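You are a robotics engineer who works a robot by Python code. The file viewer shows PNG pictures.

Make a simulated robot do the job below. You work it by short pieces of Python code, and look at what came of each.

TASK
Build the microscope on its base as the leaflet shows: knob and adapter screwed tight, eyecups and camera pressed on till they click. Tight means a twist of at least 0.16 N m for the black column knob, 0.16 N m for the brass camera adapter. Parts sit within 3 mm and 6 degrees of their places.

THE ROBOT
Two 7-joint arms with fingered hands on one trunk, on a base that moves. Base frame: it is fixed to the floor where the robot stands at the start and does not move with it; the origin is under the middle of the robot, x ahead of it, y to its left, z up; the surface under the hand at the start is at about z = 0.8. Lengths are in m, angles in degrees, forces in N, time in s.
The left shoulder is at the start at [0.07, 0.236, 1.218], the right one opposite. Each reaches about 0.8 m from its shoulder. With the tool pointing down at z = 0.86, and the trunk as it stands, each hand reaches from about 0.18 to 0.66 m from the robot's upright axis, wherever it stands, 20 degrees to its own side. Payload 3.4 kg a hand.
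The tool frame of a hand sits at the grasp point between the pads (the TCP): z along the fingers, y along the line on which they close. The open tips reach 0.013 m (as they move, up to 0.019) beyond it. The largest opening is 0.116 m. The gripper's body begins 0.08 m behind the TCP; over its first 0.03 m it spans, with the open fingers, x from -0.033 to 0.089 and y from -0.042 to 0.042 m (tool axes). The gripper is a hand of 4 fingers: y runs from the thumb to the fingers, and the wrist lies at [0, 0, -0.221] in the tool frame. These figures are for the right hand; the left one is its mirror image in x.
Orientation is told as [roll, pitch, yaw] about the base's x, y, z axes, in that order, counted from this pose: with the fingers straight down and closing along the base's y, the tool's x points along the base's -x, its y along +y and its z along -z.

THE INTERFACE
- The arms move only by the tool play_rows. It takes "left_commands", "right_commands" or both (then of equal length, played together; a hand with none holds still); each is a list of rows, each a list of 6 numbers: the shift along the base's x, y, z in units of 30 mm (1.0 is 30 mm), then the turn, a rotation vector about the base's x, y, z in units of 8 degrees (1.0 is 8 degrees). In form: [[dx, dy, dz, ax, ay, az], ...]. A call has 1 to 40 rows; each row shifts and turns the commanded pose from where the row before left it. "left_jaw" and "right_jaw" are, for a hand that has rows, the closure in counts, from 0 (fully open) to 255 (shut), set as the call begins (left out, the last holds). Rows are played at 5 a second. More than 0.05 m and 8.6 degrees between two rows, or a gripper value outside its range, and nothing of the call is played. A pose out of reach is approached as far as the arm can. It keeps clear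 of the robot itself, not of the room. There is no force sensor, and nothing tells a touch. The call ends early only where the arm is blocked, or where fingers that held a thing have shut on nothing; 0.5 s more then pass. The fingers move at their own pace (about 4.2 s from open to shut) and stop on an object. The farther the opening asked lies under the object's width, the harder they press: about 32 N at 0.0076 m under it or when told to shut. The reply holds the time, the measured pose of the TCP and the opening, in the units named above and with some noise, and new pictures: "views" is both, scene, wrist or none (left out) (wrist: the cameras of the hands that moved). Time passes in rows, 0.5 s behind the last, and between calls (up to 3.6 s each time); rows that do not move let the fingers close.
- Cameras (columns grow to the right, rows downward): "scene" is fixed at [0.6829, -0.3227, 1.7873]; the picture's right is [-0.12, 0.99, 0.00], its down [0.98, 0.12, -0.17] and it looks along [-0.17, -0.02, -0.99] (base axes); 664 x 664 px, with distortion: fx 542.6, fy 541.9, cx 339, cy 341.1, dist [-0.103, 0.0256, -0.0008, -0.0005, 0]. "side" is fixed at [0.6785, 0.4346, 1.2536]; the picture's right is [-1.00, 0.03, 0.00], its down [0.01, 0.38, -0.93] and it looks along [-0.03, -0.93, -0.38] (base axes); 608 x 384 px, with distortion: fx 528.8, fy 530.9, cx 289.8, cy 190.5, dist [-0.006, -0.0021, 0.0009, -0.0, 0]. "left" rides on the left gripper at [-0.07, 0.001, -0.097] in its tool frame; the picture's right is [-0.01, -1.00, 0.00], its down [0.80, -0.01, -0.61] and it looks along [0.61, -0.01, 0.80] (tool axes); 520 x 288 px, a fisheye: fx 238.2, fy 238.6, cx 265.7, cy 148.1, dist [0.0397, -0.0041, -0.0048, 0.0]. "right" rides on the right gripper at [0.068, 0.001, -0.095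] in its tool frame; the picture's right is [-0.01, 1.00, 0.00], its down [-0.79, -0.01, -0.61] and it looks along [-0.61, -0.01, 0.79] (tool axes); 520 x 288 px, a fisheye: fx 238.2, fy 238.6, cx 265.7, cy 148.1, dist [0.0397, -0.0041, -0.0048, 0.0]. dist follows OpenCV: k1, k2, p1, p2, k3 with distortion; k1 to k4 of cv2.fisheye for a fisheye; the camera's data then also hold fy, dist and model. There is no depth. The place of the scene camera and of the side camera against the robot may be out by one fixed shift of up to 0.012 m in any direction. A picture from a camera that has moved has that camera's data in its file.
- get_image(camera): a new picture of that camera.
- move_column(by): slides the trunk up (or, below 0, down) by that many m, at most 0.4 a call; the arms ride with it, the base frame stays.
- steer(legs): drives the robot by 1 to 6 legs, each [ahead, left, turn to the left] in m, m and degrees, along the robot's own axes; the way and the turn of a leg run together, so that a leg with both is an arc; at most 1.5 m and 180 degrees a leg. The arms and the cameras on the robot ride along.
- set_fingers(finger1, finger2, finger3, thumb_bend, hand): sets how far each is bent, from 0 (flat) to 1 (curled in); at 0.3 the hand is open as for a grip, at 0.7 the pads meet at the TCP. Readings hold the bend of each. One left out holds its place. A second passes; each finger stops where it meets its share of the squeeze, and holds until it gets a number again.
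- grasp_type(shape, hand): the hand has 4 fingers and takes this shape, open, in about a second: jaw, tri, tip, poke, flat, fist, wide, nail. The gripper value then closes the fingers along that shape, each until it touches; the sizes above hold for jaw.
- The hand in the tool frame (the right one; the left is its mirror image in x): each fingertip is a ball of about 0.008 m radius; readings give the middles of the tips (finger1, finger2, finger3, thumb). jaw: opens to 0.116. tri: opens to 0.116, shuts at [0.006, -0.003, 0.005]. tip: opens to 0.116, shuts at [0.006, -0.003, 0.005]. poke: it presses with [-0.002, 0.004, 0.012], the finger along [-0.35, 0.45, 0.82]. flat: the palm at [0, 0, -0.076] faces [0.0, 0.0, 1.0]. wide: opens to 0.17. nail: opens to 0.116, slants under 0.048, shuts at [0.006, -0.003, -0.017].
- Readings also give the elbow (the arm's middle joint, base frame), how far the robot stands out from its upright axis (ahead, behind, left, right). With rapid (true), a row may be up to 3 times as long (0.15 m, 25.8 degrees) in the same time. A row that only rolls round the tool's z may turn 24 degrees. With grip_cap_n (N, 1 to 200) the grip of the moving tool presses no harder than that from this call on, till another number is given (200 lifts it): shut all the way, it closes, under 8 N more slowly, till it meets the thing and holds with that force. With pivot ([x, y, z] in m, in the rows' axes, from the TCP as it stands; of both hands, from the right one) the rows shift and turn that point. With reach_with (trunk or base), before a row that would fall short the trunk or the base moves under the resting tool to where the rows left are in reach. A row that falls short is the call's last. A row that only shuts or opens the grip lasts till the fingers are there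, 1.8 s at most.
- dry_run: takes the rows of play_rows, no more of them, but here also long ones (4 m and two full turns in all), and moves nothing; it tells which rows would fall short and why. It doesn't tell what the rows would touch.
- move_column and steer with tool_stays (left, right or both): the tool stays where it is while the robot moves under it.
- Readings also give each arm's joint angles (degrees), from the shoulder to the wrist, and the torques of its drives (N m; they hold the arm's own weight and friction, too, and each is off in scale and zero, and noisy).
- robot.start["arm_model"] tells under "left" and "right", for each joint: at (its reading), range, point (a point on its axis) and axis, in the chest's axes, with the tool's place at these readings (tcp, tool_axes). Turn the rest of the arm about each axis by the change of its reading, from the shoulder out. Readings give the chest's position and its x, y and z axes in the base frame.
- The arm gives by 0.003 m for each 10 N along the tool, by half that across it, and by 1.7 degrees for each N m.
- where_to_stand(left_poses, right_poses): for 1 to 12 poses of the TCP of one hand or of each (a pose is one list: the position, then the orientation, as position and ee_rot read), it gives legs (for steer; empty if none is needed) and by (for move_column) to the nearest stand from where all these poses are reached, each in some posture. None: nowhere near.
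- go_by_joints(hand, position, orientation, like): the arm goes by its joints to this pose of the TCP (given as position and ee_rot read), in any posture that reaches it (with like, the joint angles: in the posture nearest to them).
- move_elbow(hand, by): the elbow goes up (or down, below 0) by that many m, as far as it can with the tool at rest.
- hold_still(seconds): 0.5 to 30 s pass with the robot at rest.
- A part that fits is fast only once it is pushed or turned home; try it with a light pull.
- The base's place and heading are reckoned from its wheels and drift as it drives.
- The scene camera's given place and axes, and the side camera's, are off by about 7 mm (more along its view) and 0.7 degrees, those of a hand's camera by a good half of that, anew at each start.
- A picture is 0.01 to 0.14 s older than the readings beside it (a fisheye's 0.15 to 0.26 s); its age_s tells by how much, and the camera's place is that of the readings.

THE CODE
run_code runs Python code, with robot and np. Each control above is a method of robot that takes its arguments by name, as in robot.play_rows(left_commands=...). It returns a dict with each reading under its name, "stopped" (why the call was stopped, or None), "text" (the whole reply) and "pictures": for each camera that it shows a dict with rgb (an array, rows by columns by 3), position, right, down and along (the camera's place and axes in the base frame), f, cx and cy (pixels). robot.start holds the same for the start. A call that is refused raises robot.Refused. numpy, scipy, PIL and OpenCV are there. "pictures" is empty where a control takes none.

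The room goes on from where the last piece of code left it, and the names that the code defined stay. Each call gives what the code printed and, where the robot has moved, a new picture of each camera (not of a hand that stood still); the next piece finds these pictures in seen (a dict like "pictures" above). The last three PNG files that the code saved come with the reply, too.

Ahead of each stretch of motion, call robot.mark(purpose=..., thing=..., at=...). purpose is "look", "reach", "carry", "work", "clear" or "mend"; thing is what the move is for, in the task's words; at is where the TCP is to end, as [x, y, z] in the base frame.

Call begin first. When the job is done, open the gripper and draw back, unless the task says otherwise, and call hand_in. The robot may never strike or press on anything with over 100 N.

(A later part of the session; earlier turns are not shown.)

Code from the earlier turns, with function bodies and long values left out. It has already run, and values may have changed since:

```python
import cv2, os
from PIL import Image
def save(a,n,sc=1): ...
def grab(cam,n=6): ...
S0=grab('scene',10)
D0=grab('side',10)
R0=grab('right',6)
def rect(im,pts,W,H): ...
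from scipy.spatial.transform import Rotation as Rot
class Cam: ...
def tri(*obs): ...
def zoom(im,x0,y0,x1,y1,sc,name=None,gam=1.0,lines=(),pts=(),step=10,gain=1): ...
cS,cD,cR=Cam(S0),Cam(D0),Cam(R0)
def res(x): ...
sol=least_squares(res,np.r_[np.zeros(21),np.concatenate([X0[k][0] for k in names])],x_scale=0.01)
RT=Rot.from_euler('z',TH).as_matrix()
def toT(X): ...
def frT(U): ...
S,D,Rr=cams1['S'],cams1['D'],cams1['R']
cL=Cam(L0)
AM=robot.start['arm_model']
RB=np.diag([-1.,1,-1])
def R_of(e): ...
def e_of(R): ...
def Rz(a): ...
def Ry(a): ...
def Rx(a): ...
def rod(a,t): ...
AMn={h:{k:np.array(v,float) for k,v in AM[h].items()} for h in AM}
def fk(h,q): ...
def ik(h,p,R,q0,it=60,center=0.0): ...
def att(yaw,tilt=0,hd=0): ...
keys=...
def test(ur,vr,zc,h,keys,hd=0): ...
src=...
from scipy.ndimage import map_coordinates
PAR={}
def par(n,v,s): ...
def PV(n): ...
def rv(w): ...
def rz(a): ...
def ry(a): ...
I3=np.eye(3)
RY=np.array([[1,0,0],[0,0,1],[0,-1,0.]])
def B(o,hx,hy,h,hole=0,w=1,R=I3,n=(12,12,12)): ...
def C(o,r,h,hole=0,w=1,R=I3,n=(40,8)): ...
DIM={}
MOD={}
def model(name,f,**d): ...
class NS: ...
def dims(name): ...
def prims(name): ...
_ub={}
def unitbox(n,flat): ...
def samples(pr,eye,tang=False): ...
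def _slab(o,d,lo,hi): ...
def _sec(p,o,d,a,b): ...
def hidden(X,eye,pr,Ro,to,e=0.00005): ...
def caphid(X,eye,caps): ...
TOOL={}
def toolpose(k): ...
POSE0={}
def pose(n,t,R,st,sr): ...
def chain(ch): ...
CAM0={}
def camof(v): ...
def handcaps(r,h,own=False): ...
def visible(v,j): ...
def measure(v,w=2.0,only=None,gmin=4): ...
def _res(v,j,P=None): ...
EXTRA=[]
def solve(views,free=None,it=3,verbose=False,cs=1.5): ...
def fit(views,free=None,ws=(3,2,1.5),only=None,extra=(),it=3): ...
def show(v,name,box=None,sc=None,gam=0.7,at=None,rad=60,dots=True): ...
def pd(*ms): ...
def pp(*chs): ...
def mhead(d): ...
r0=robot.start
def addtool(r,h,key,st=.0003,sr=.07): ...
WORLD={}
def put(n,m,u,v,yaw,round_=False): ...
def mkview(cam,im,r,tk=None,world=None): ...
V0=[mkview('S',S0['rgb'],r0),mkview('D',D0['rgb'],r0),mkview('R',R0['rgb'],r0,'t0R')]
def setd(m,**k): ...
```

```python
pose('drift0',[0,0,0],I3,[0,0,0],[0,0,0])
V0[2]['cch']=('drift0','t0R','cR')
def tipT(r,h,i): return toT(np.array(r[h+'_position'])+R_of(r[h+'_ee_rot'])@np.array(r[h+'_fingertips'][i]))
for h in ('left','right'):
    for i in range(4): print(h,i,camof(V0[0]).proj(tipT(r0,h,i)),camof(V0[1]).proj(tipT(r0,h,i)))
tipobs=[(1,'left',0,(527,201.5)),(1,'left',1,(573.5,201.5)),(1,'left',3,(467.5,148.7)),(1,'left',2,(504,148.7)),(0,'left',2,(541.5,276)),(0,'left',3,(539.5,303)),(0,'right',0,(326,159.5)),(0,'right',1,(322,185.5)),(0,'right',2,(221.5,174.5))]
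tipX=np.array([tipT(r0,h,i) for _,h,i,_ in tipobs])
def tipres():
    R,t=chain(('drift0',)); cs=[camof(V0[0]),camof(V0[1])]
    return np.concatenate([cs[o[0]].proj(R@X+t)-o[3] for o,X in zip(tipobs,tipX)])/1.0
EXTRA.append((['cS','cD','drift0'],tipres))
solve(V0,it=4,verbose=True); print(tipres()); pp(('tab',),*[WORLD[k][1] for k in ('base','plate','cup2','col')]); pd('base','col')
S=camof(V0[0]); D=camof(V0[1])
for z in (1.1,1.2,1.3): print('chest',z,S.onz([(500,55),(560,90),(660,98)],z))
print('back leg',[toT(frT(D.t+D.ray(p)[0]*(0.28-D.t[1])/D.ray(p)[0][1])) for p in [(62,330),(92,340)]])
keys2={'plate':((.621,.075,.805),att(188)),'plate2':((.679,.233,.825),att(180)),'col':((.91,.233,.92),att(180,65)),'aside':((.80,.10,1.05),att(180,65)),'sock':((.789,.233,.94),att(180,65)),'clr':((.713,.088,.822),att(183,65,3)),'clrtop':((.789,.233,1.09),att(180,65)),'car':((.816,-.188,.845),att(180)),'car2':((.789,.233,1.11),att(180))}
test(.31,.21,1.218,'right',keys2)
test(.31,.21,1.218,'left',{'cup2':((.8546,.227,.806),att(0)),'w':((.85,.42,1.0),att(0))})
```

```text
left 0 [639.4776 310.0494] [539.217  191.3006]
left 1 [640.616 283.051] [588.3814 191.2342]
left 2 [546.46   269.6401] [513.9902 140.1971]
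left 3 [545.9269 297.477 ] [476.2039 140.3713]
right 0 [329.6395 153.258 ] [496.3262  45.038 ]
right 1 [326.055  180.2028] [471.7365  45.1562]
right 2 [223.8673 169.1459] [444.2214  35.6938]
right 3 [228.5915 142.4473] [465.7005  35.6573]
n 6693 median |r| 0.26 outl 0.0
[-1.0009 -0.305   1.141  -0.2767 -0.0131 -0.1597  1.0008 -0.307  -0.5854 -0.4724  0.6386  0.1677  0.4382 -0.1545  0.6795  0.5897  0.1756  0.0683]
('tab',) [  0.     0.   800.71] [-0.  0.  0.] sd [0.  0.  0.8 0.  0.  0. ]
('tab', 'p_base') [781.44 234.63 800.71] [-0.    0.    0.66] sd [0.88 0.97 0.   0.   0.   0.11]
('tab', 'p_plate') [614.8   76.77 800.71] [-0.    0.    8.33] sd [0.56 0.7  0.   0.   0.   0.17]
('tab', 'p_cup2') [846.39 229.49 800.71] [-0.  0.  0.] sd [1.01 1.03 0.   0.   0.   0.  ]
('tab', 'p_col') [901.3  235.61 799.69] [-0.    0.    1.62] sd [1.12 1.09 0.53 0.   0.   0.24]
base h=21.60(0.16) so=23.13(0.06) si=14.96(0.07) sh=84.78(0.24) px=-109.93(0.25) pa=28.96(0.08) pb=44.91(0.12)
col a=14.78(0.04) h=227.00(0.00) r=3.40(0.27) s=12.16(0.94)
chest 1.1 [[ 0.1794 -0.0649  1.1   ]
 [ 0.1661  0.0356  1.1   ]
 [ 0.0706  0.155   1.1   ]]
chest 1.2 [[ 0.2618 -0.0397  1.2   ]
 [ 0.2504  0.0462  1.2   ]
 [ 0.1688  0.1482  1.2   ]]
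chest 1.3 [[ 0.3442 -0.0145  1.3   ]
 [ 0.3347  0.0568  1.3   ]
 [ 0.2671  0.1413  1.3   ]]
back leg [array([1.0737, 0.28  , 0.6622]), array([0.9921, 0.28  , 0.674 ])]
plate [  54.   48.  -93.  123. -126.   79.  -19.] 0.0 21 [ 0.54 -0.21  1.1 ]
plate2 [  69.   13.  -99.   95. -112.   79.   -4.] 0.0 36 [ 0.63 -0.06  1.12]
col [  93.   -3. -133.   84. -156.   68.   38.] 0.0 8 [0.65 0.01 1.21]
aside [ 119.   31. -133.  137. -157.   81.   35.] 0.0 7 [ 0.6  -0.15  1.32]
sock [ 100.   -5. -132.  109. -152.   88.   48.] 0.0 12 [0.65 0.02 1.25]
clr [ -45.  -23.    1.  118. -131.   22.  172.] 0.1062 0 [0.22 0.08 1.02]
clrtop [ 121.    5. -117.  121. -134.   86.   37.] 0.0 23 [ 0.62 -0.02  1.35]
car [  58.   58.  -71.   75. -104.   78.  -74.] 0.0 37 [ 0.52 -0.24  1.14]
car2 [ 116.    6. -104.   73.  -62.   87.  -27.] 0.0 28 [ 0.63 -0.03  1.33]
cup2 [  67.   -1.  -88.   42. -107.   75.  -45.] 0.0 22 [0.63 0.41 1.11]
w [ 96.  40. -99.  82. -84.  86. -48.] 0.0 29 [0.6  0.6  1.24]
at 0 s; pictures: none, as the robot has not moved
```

```python
tg=frT([0.30,0.21,0]); th=np.radians(-32.4); d=Rz(0.3)@tg
A=np.array([[np.sin(th)/th,-(1-np.cos(th))/th],[(1-np.cos(th))/th,np.sin(th)/th]]); al=np.linalg.solve(A,d[:2]); print(tg,al)
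robot.mark(purpose='reach',thing='blue stage plate',at=list(frT([.615,.077,.815])))
r=robot.steer(legs=[[float(al[0]),float(al[1]),-32.4]]); print(r['text'])
```

```text
[0.366  0.0108 0.    ] [0.3526 0.1159]
t: 3.1
left_position: [0.743, -0.2285, 1.0897]
left_ee_rot: [0.2, 0.2, -31.5]
left_width: 0.1159
left_shape: jaw
left_bend: [0.3, 0.3, 0.3, 0.3]
left_fingertips: [[-0.0193, 0.0658, 0.0051], [0.019, 0.0666, 0.0053], [0.0195, -0.0669, 0.0053], [-0.0195, -0.0657, 0.0047]]
left_joint angles: [89.8, 12.1, -73.0, 85.3, -91.6, 107.0, -17.1]
left_joint torques: [15.65, -1.0, 8.26, 1.04, 0.0, 0.09, 0.02]
left_elbow: [0.7885, 0.0645, 1.2254]
right_position: [0.4278, -0.5488, 1.1441]
right_ee_rot: [0.1, 0.2, -31.6]
right_width: 0.1156
right_shape: jaw
right_bend: [0.3, 0.3, 0.3, 0.3]
right_fingertips: [[0.0186, 0.0658, 0.0049], [-0.0192, 0.0661, 0.005], [-0.0194, -0.0656, 0.0051], [0.0186, -0.066, 0.0051]]
right_joint angles: [50.1, 91.8, -23.3, 109.0, -79.4, 114.8, 110.3]
right_joint torques: [5.84, 6.77, 5.44, -0.49, 0.08, 0.01, -0.01]
right_elbow: [0.1628, -0.4655, 1.2342]
trunk travel left (down, up): [-0.724, 0.216]
robot x, y, heading: [0.3528, 0.0172, -31.4]
stands out: [0.555, 0.263, 0.332, 0.571]
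chest position: [0.3572, 0.0131, 1.2175]
chest axes: [[0.8517, -0.5241, -0.0032], [0.5241, 0.8517, 0.0017], [0.0018, -0.0031, 1.0]]
at 3 s; pictures: scene, right, left, side
```

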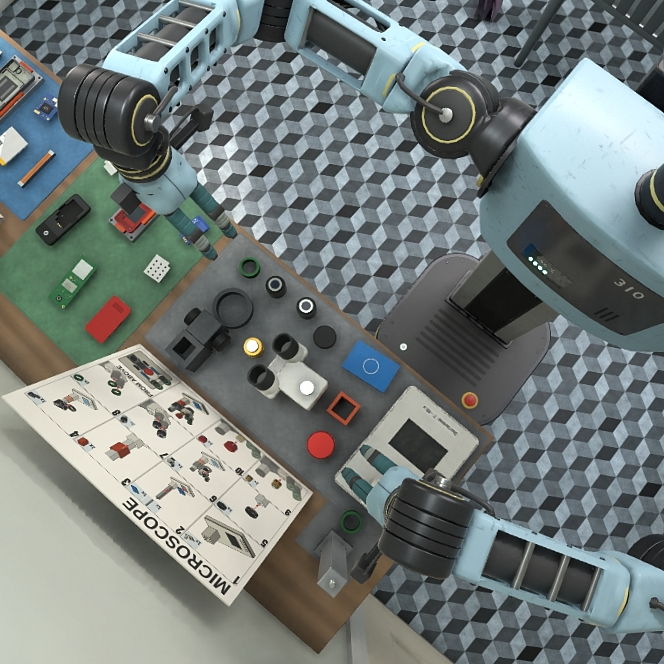

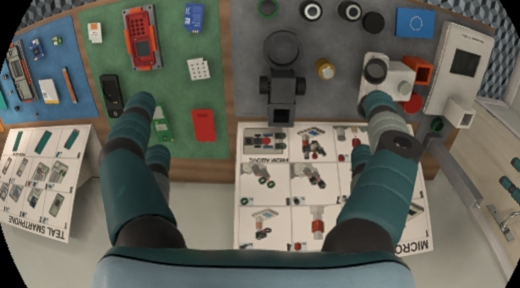

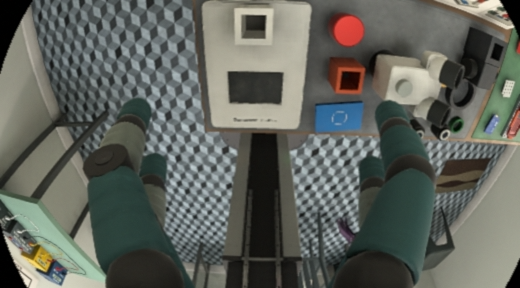

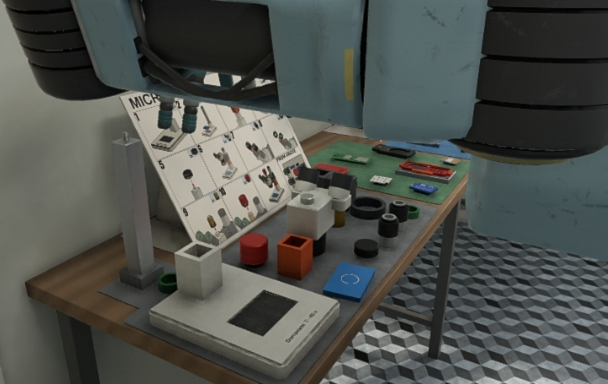

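```python
r1=r
for h in ('right','left'):
    c=Cam(seen[h]); Rt=R_of(r[h+'_ee_rot']); print(Rt.T@(c.t-r[h+'_position']),Rot.from_matrix(Rt.T@c.R@POSE0['c'+h[0].upper()].T).as_rotvec()*57.3, toT(r[h+'_position']),toT(r[h+'_elbow']))
print(toT(r['chest position']))
addtool(r,'right','t1R'); addtool(r,'left','t1L')
V1=[mkview('S',seen['scene']['rgb'],r),mkview('D',seen['side']['rgb'],r),mkview('R',seen['right']['rgb'],r,'t1R'),mkview('L',seen['left']['rgb'],r,'t1L')]
def capshow(v,name,sc=2.7):
    c=camof(v); Hh,Ww=v['im'].shape[:2]; uv=np.mgrid[0:Hh:2,0:Ww:2][::-1].reshape(2,-1).T
    m=caphid(c.t+c.ray(uv)*1.0,c.t,v['caps']).reshape(Hh//2,Ww//2).astype(np.uint8)
    o=show(v,None,sc=sc)
    for k in cv2.findContours(m,cv2.RETR_LIST,cv2.CHAIN_APPROX_NONE)[0]: cv2.polylines(o,[(k*2*sc).astype(np.int32)],True,(0,255,0),1)
    Image.fromarray(o).save(name)
capshow(V1[2],'a.png'); capshow(V1[3],'b.png'); capshow(V1[0],'c.png',2)
```

```text
[ 0.0672 -0.0006 -0.0958] [-0.0662 -0.0008 -0.0632] [ 0.6589 -0.2238  1.1441] [ 0.3916 -0.2997  1.2342]
[-0.0696  0.0014 -0.098 ] [0.2294 0.1139 0.0727] [0.7465 0.2169 1.0897] [0.6236 0.4868 1.2254]
[0.2914 0.2071 1.2175]
at 3 s; pictures: a.png, b.png, c.png
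```

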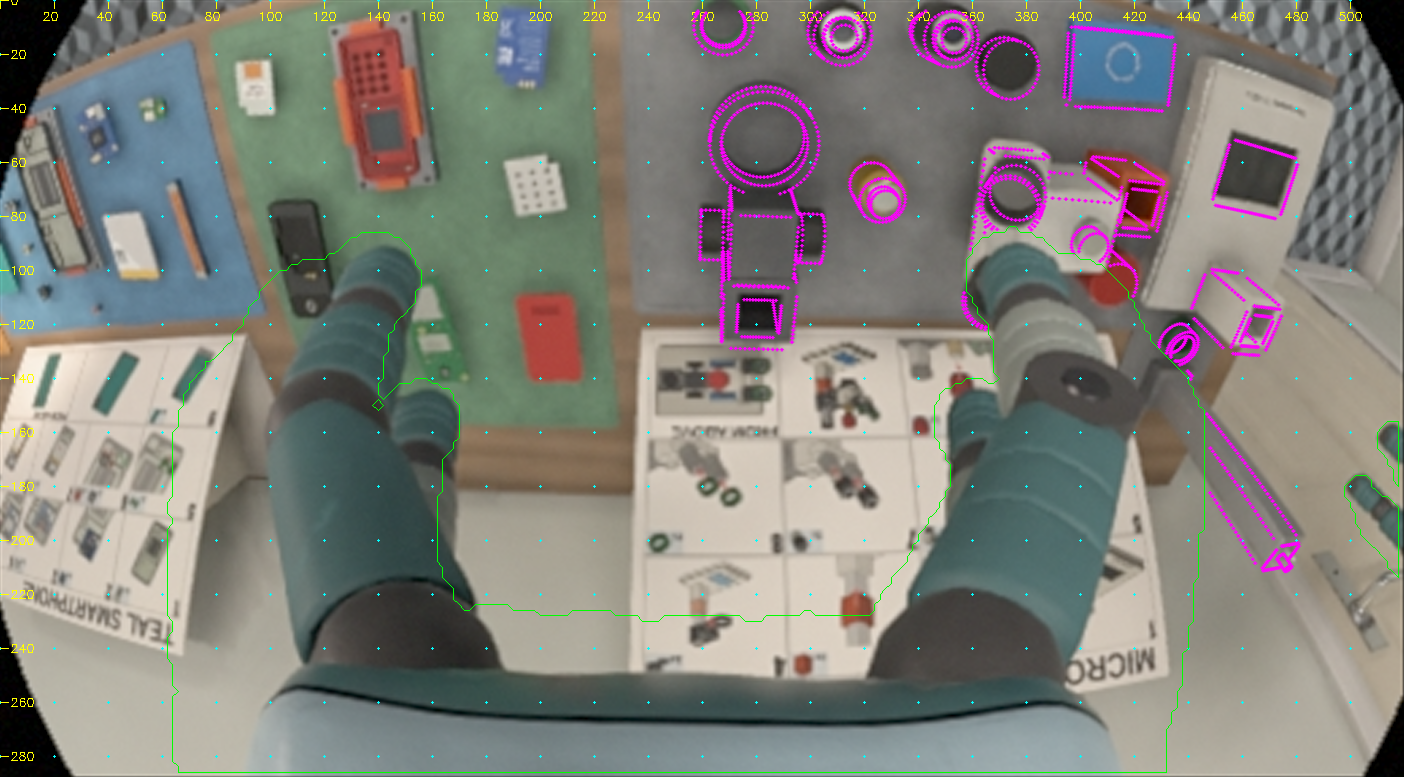

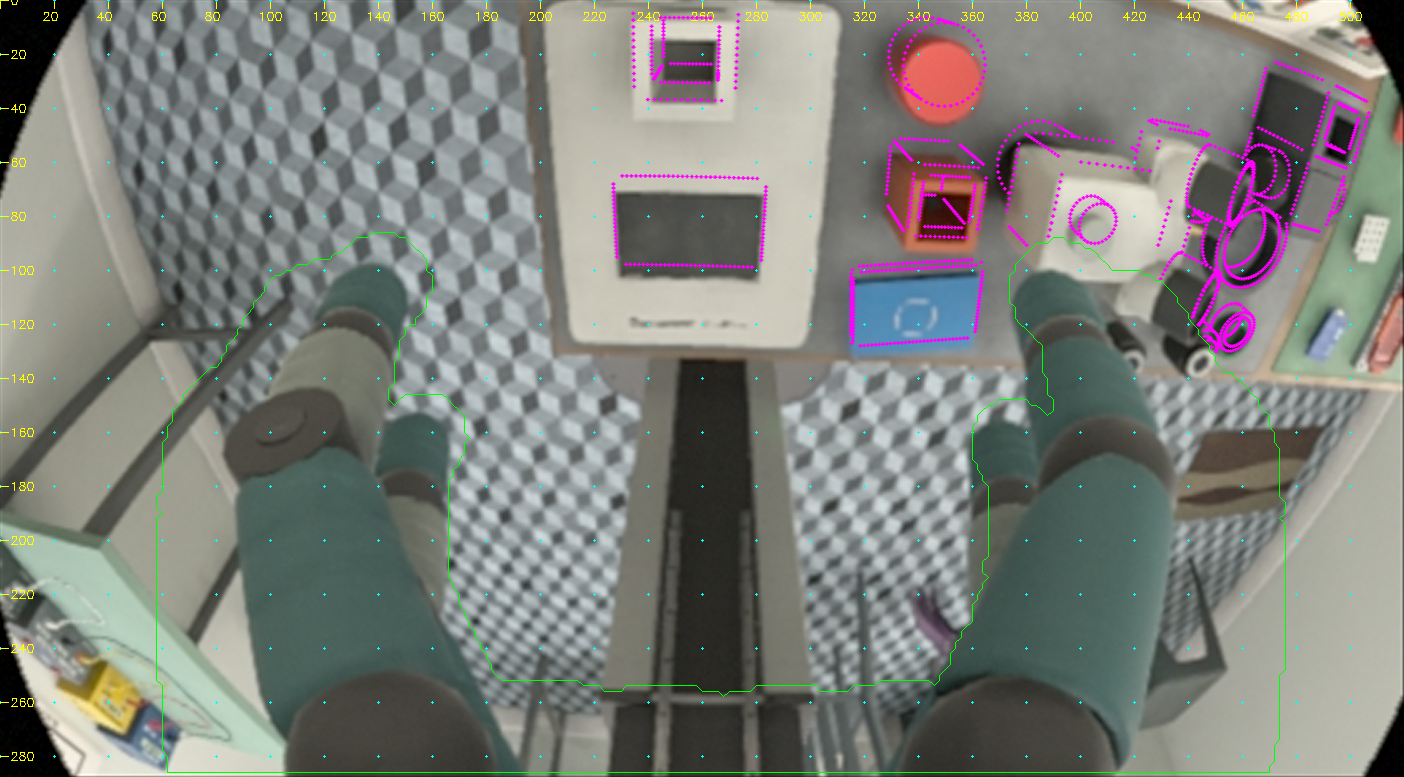

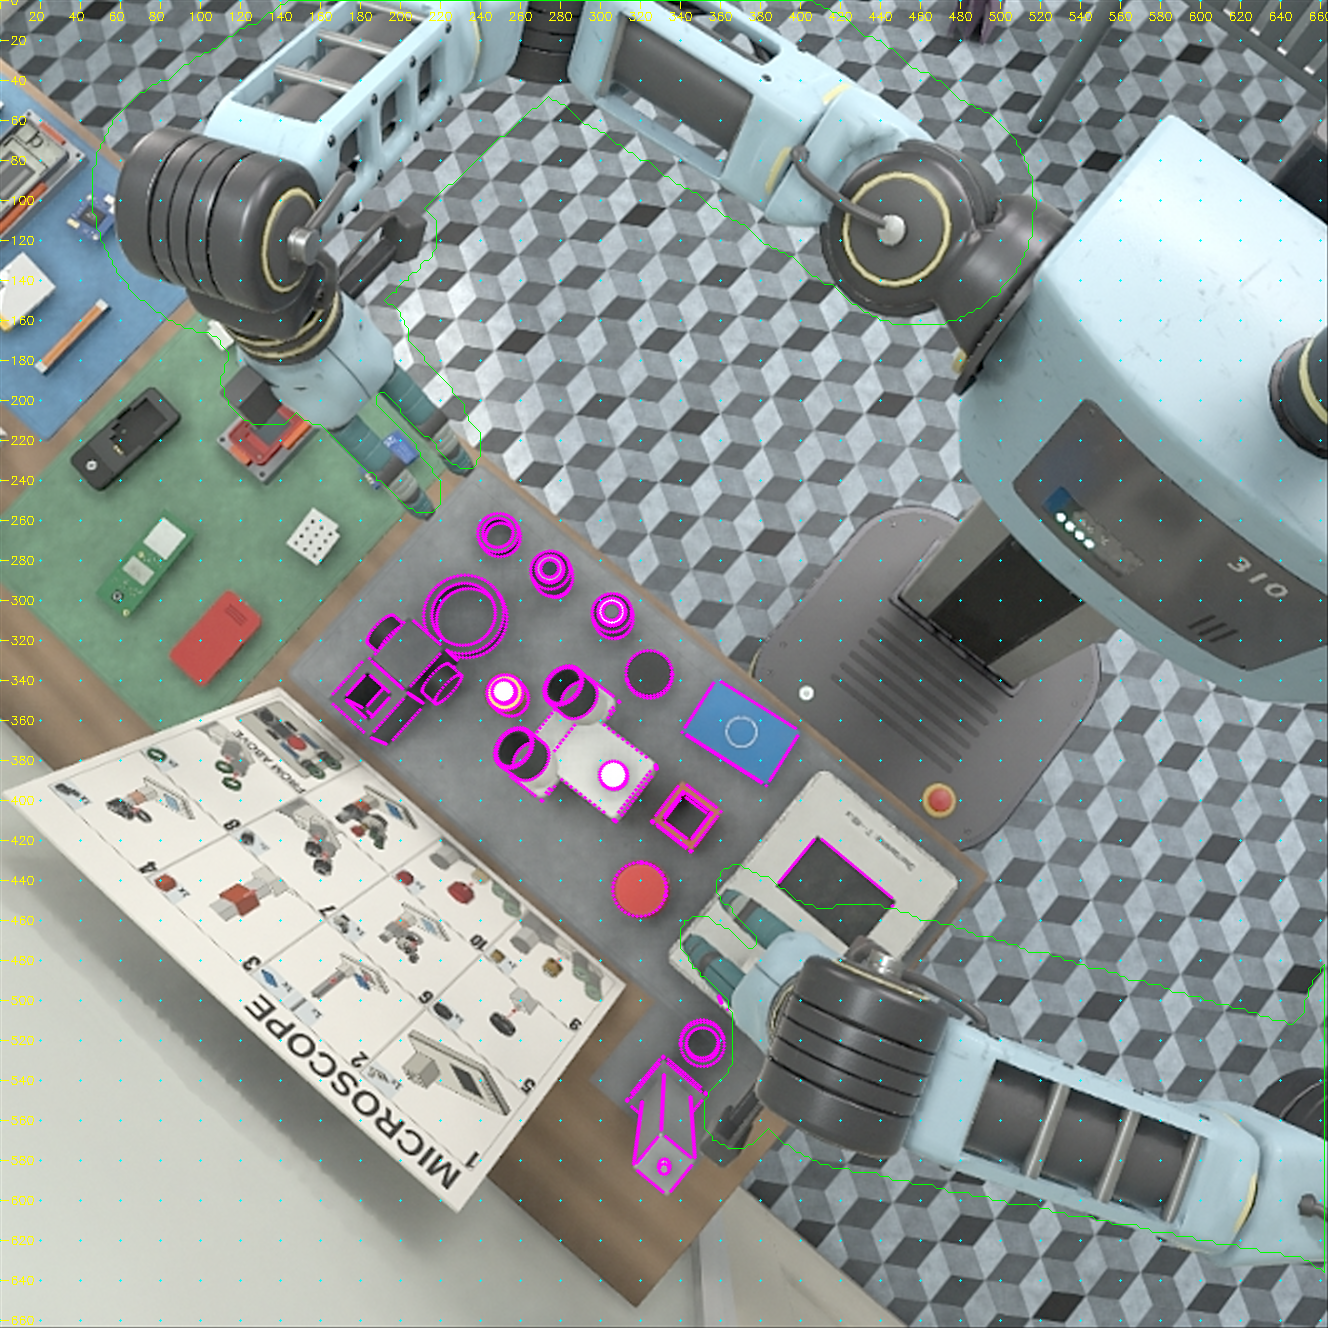

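```python
MN={'R':(POSE0['cR'].copy(),np.array([.068,.001,-.095])),'L':(POSE0['cL'].copy(),np.array([-.070,.001,-.097]))}
def tool_from_cam(p,k):
    c=Cam(p); R=RT.T@c.R@MN[k][0].T; return R,toT(c.t)-R@MN[k][1]
def addtoolc(p,k,key,st=.0002,sr=.04):
    TOOL[key]=tool_from_cam(p,k); par(key,np.zeros(6),np.r_[np.ones(3)*st,np.radians(np.ones(3)*sr)])
for k in 'RL': PAR['c'+k]['m'][:3]=MN[k][1]
PV('cL')[:3]=MN['L'][1]
addtoolc(R0,'R','t0R'); addtoolc(seen['right'],'R','t1R'); addtoolc(seen['left'],'L','t1L')
print(TOOL['t1R'][1],TOOL['t1L'][1],e_of(RT@TOOL['t1R'][0]),e_of(RT@TOOL['t1L'][0]))
def handcaps(r,h,own=False):
    R=RT.T@R_of(r[h+'_ee_rot']); t=toT(r[h+'_position']); W=lambda p:t+R@np.array(p,float); caps=[]
    sx=1 if h=='right' else -1
    for tip,bx,sy in zip(np.array(r[h+'_fingertips']),sx*np.array([.019,-.019,-.019,.019]),[1,1,-1,-1]):
        k1=tip+[0,sy*.001,-.02]; b=np.array([bx,sy*.028,-.083]); m=(k1+b)/2; d=np.linalg.norm(k1-b)
        k2=m+[0,sy*np.sqrt(max(.0372**2-d*d/4,0)),.004]
        caps+=[(W(tip),W(k1),.0105),(W(k1),W(k2),.013),(W(k2),W(b),.014),(W(k1),W(b),.010)]
    if own:
        caps+=[(W([sx*.019,-.03,-.088]),W([sx*.019,.03,-.088]),.015)]; return caps
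    for x in (-.012,.012): caps+=[(W([x,-.022,-.10]),W([x,.022,-.10]),.028)]
    caps+=[(W([0,0,-.12]),W([0,0,-.221]),.042),(W([sx*.03,0,-.108]),W([sx*.08,0,-.105]),.018),(W([-sx*.04,0,-.1]),W([-sx*.04,0,-.11]),.02)]
    el=toT(r[h+'_elbow']); sh=toT(np.array(r['chest position'])+np.array([.067,-sx*.236,0])@np.array(r['chest axes']))
    caps+=[(W([0,0,-.221]),el,.056),(el,sh,.065)]
    return caps
V1=[mkview('R',seen['right']['rgb'],r,'t1R'),mkview('L',seen['left']['rgb'],r,'t1L')]
PAR['drift0']['s'][:]=[.02,.02,0,0,0,.03]
for k in ('cS','cD'): PAR[k]['s'][[0,1,5]]=[.02,.02,.03]
for n in WORLD:
    if n!='leaf': PAR['p_'+n]['s'][:2]=.05
PV('cL')[3:]=POSE0['cL'][:,0]*0.022
fit([V1[1]],['cL'],ws=(5,4,3,2)); fit([V1[0]],['cR'],ws=(4,3,2))
ALL=V0+V1
solve(ALL,it=6,cs=50,verbose=True); fit(ALL,ws=(1.5,1.5))
def calib():
    for k in ('cS','cD','cR','cL','drift0'): print(k,np.round((PV(k)-PAR[k]['m'])*[1e3,1e3,1e3,57.3,57.3,57.3],2),np.round(PAR[k]['sd']*[1e3,1e3,1e3,57.3,57.3,57.3],2))
calib(); pp(('tab',),*[WORLD[k][1] for k in ('base','plate','cup2','col')]); pd('base','col'); print(tipres())
capshow(V1[0],'a.png'); capshow(V1[1],'b.png'); show(V1[1],'c.png',(200,0,400,140),dots=False)
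```

```text
[ 0.6597 -0.2252  1.1449] [0.7459 0.217  1.0909] [  0.1664   0.199  -31.5368] [ -0.0297   0.314  -31.5725]
n 1727 median |r| 0.48 outl 0.02
n 2088 median |r| 0.31 outl 0.01
n 10508 median |r| 0.32 outl 0.0
n 10416 median |r| 0.3 outl 0.01
n 10405 median |r| 0.3 outl 0.01
cS [-9.18  1.7  -2.69  0.32  0.    1.05] [0.85 0.83 1.73 0.03 0.04 0.12]
cD [-12.59  -9.8   -5.14   0.16   0.27   0.15] [1.57 2.05 0.73 0.02 0.03 0.11]
cR [  5.19   3.34 -10.    -0.18  -0.5   -0.69] [0.86 0.81 0.75 0.04 0.04 0.11]
cL [-5.08 -2.44  2.1  -0.33  0.18 -0.33] [0.87 0.87 0.69 0.05 0.06 0.12]
drift0 [-4.11 -7.87  0.    0.    0.    0.51] [0.72 0.99 0.   0.   0.   0.06]
('tab',) [  0.    0.  801.1] [-0.  0.  0.] sd [0.   0.   0.78 0.   0.   0.  ]
('tab', 'p_base') [774.35 233.46 801.1 ] [-0.    0.    1.12] sd [0.79 0.85 0.   0.   0.   0.12]
('tab', 'p_plate') [609.57  74.42 801.1 ] [-0.    0.    8.77] sd [0.66 0.74 0.   0.   0.   0.15]
('tab', 'p_cup2') [839.37 228.94 801.1 ] [-0.  0.  0.] sd [0.86 0.87 0.   0.   0.   0.  ]
('tab', 'p_col') [894.12 235.43 799.82] [-0.    0.    1.81] sd [0.93 0.89 0.53 0.   0.   0.24]
base h=21.55(0.13) so=23.09(0.06) si=14.88(0.05) sh=84.68(0.23) px=-109.71(0.25) pa=28.82(0.08) pb=44.60(0.11)
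col a=14.76(0.04) h=227.00(0.00) r=3.30(0.25) s=12.47(0.80)
[-1.149  -0.2019  1.0885 -0.1727 -0.2515 -0.1778  0.8201 -0.3235 -0.5899 -0.3489  0.6389  0.3353  0.066  -0.1861  0.3008  0.599  -0.3643  0.0759]
at 3 s; pictures: a.png, b.png, c.png
```

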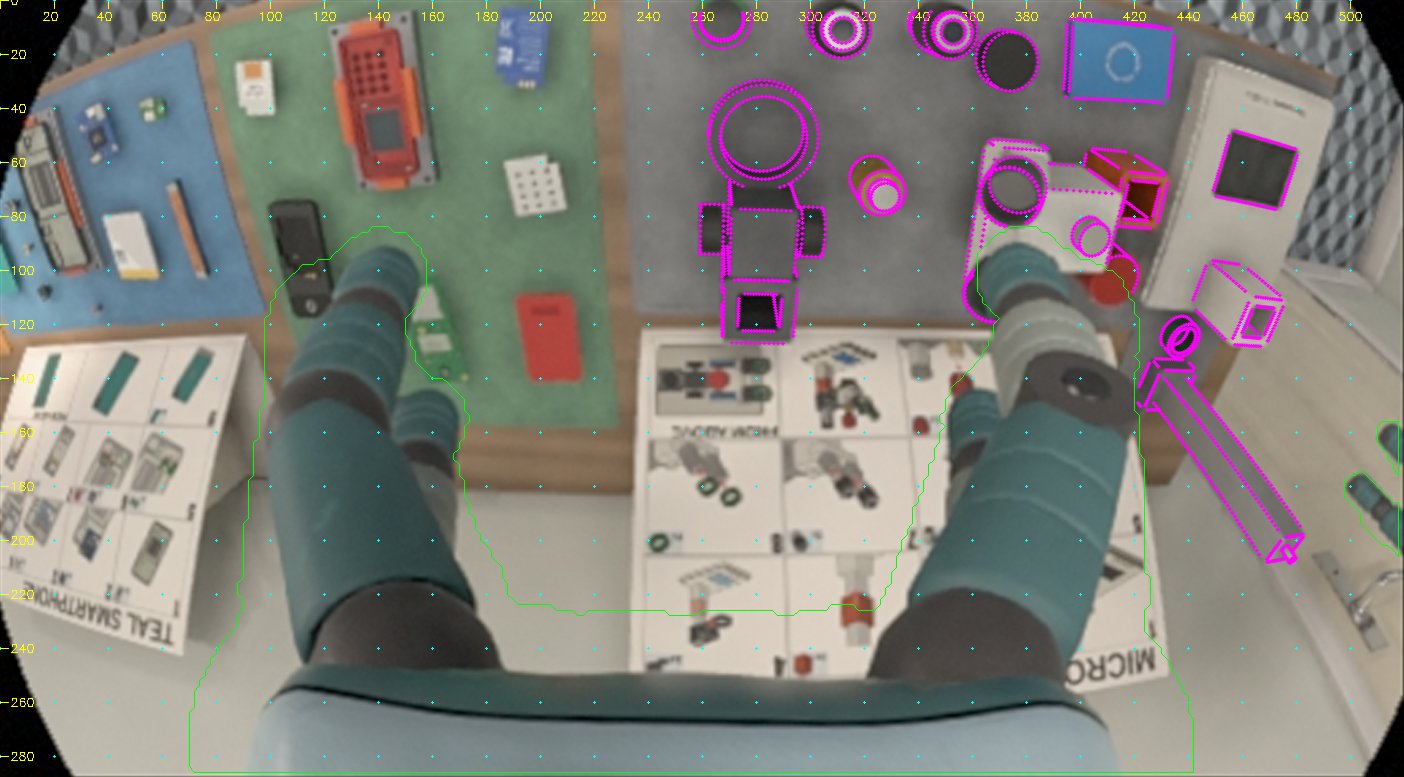

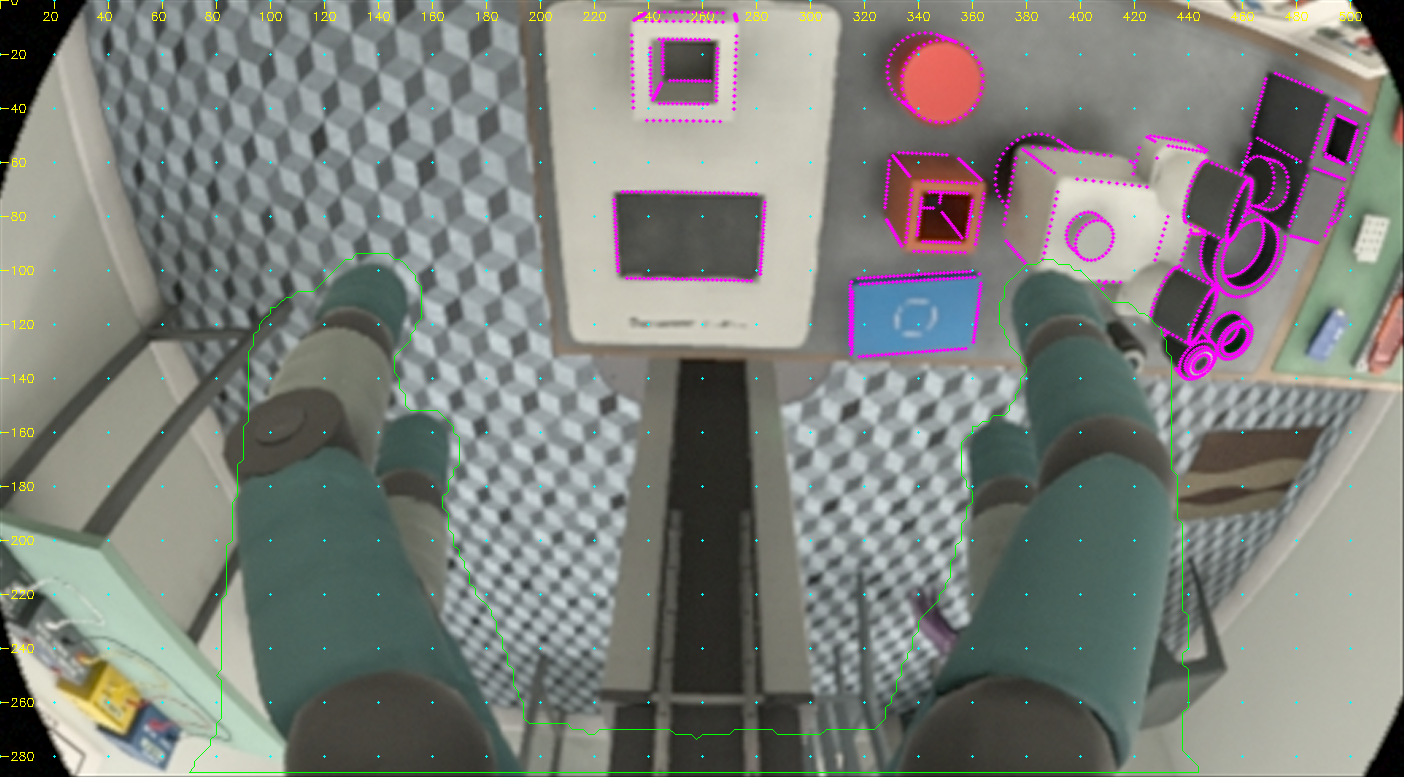

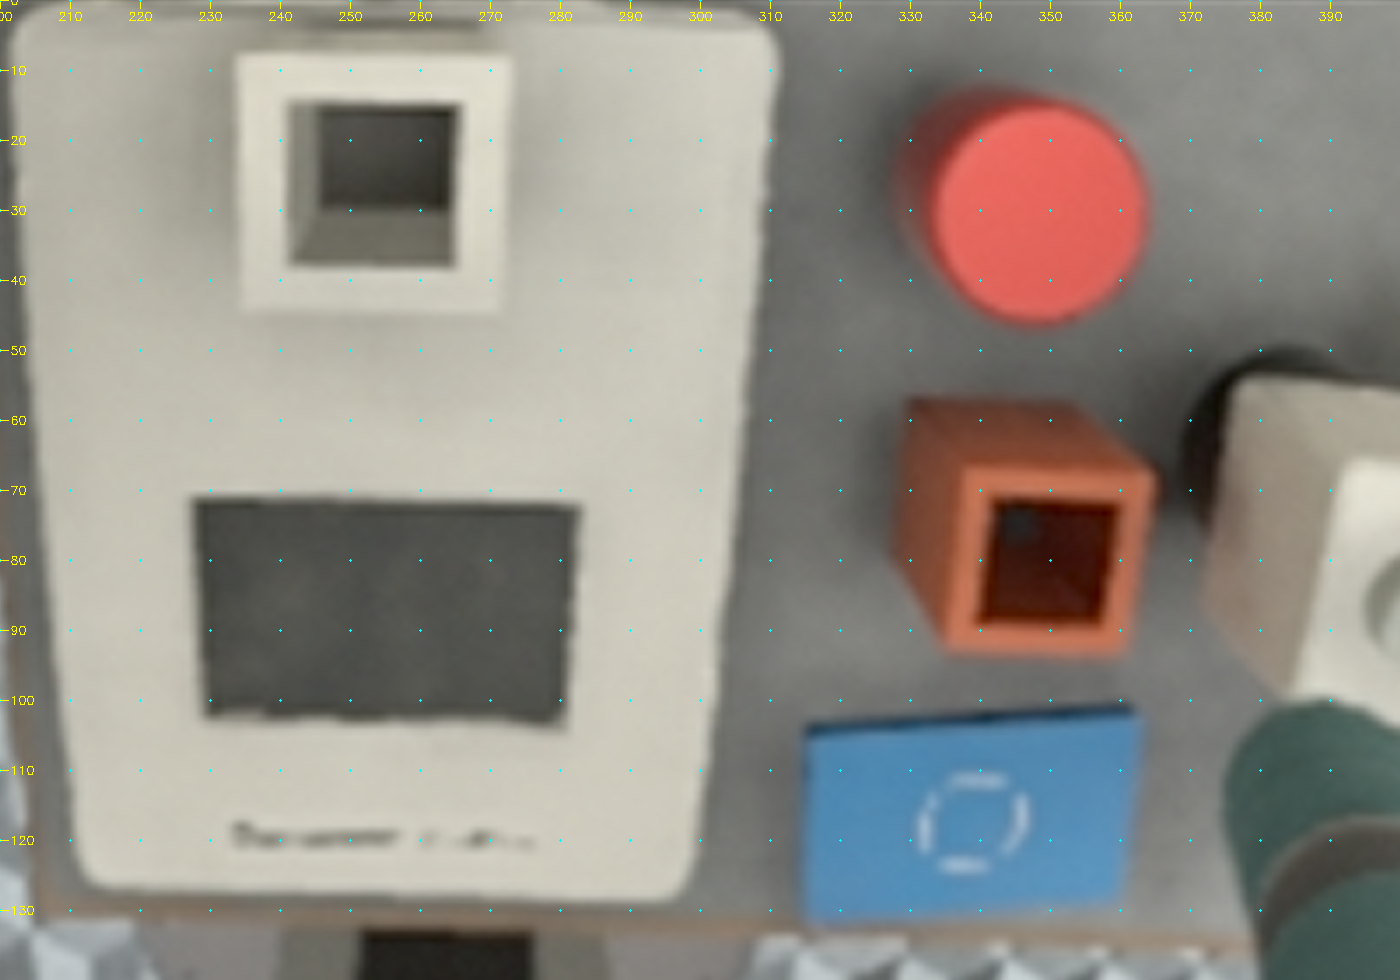

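```python
tipsN={'R':np.array([[.019,.066,.005],[-.019,.066,.005],[-.019,-.066,.005],[.019,-.066,.005]])}; tipsN['L']=tipsN['R']*[-1,1,1]
def camtool(k): return camof(dict(cch=('c'+k,),cam=k,im=None))
def ballsil(c,X,rad=.008):
    d=X-c.t; d/=np.linalg.norm(d); a=np.cross(d,[0.3,0.2,1]); a/=np.linalg.norm(a); b=np.cross(d,a); t=np.linspace(0,2*np.pi,30)
    return c.proj(X+rad*(np.outer(np.cos(t),a)+np.outer(np.sin(t),b)))
o=[zoom(v['im'],110,80,420,185,5,None,0.6,lines=[ballsil(camtool(v['cam']),X) for X in tipsN[v['cam']]]) for v in V1]
save(np.vstack(o),'a.png')
src=r'''
from scipy.interpolate import PchipInterpolator
from scipy.spatial.transform import Slerp
CMD={}
def meas(r,h): return toT(r[h+'_position']), RT.T@R_of(r[h+'_ee_rot'])
def path(h,wps,step=.035,ang=7.5,n=None,blend=.04,ease=True):
    P=[CMD[h][0]]; Q=[CMD[h][1]]
    for p,R in wps: P.append(np.array(p,float) if p is not None else P[-1]); Q.append(R if R is not None else Q[-1])
    P=np.array(P); Qr=Rot.from_matrix(np.array(Q))
    c=[max(np.linalg.norm(P[i+1]-P[i])/step,np.degrees((Qr[i+1]*Qr[i].inv()).magnitude())/ang,1e-3) for i in range(len(P)-1)]
    s=np.r_[0,np.cumsum(c)]; N=n or int(np.ceil(s[-1]+(1.0 if ease and s[-1]>2 else 0)))
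    w=np.ones(N)
    if ease and N>=4: w[0]=w[-1]=.5
    t=np.minimum(np.cumsum(w)/w.sum()*s[-1],s[-1]); t[-1]=s[-1]
    X=np.stack([np.interp(t,s,P[:,i]) for i in range(3)],1)
    for i in range(1,len(P)-1):   # round the corners
        v0=(P[i]-P[i-1])/c[i-1]; v1=(P[i+1]-P[i])/c[i]; b=min(c[i-1]/2,c[i]/2,blend/max(np.linalg.norm(v0),np.linalg.norm(v1),1e-9))
        if b>1e-6: X+=np.outer(np.maximum(b-np.abs(t-s[i]),0)**2/(4*b),v1-v0)
    return X,Slerp(s,Qr)(t).as_matrix()
def rows_of(h,X,Q,start=None):
    p,R=start or CMD[h]; out=[]
    for x,q in zip(X,Q):
        out.append([float(a) for a in np.r_[frT(x-p)/.03,frT(np.degrees(Rot.from_matrix(q@R.T).as_rotvec()))/8]]); p,R=x,q
    return out
def jaw(w): return int(round(np.clip(255*(1-w/.116),0,255)))
def plan(right=None,left=None,**k):
    W={h:w for h,w in (('right',right),('left',left)) if w is not None}
    if len(W)>1 and 'n' not in k: k['n']=max(len(path(h,w,**k)[0]) for h,w in W.items())
    return {h:path(h,w,**k) for h,w in W.items()}
def dry(pl):
    print(len(list(pl.values())[0][0]),'rows',robot.dry_run(**{h+'_commands':rows_of(h,*p) for h,p in pl.items()})['text'])
LOG=[]
def rep(r,hs=('right',),full=True):
    for h in hs:
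        p,R=meas(r,h); s='%s t=%.1f cmd %s err %s rot %s w=%.1f'%(h,r['t'],np.round(CMD[h][0]*1000,1),np.round((p-CMD[h][0])*1000,1),np.round(np.degrees(Rot.from_matrix(R@CMD[h][1].T).as_rotvec()),2),r[h+'_width']*1000)
        if h in r['pictures']:
            R2,p2=tool_from_cam(r['pictures'][h],h[0].upper()); s+=' | cam err %s %s'%(np.round((p2-CMD[h][0])*1000,2),np.round(np.degrees(Rot.from_matrix(R2@CMD[h][1].T).as_rotvec()),2))
        print(s, 'STOP: '+str(r['stopped']) if r['stopped'] else '')
        if full: print('   q',r[h+'_joint angles'],'tau',r[h+'_joint torques'],'elbow',toT(r[h+'_elbow']),'chest',toT(r['chest position'])); print('   tips',np.round(np.array(r[h+'_fingertips'])*1000,1).tolist(),r[h+'_bend'])
def play(pl,rw=None,lw=None,full=True,quiet=False,views='wrist',**k):
    global LAST
    a={h+'_commands':rows_of(h,*p) for h,p in pl.items()}
    if rw is not None: a['right_jaw']=jaw(rw)
    if lw is not None: a['left_jaw']=jaw(lw)
    if views: a['views']=views
    r=robot.play_rows(**a,**k); LAST=r
    for h,(X,Q) in pl.items(): CMD[h]=(X[-1].copy(),Q[-1].copy())
    LOG.append(({k:v for k,v in r.items() if k!='pictures'},dict(CMD)))
    if not quiet or r['stopped']: rep(r,list(pl),full)
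    if r['stopped']: print(r['text']); raise RuntimeError('stopped')
    return r
def mark(p,t,at): robot.mark(purpose=p,thing=t,at=[float(x) for x in frT(np.array(at,float))])
NT=[1]
def snap(cams='RSD',r=None,n=1):
    r=r or LAST; NT[0]+=1; out={}; tk={}; pics={}
    for k in cams: pics[k]=grab({'R':'right','L':'left','S':'scene','D':'side'}[k],n)
    for k,h in (('R','right'),('L','left')):
        tk[k]='t%d%s'%(NT[0],k)
        if k in pics: addtoolc(pics[k],k,tk[k],*TSD)
        else: addtool(r,h,tk[k],.0007,.12)
    W={n_:(m,tuple(tk.get(c[1:],c) if c[0]=='@' else c for c in ch)) for n_,(m,ch) in WORLD.items()}
    for k in cams: out[k]=mkview(k,pics[k]['rgb'],r,tk.get(k),W); out[k]['W']=W; out[k]['tk']=tk; out[k]['r']=r; out[k]['cmd']=dict(CMD)
    return out
TSD=(.0003,.05)
'''
open('mv.py','w').write(src); exec(src)
for h in ('right','left'):
    R,t=TOOL['t1'+h[0].upper()]; p,R2=meas(r1,h); CMD[h]=((p+t)/2,att(33.3-31.55))
LAST=r1
pp_=chain(WORLD['plate'][1])[1]
pl=plan(right=[((.635,-.075,1.03),att(-85)),((pp_[0],pp_[1],.885),att(-171.2))],left=[((.84,.43,1.06),att(1))],ang=8.3)
dry(pl)
```

```text
22 rows right hand would fall short: row 9, 10, 11, 12, 13, 14, 15, 16, 17, 18, 19, 20, 21, 22 (row 9: joint 2, 7 at its end (1 is at the shoulder); short by 0.012 m and 5.0 degrees; another posture of the arm reaches the last pose; with reach_with the robot looks for a place from which the rows are in reach)
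left fingertips at the last pose, as now bent (base frame): [[0.989, -0.054, 1.056], [0.957, -0.034, 1.056], [0.887, -0.145, 1.056], [0.919, -0.166, 1.056]]
right fingertips at the last pose, as now bent (base frame): [[0.539, -0.338, 0.881], [0.504, -0.322, 0.881], [0.559, -0.202, 0.881], [0.594, -0.218, 0.881]]
at 3 s; pictures: scene, side, a.png
```

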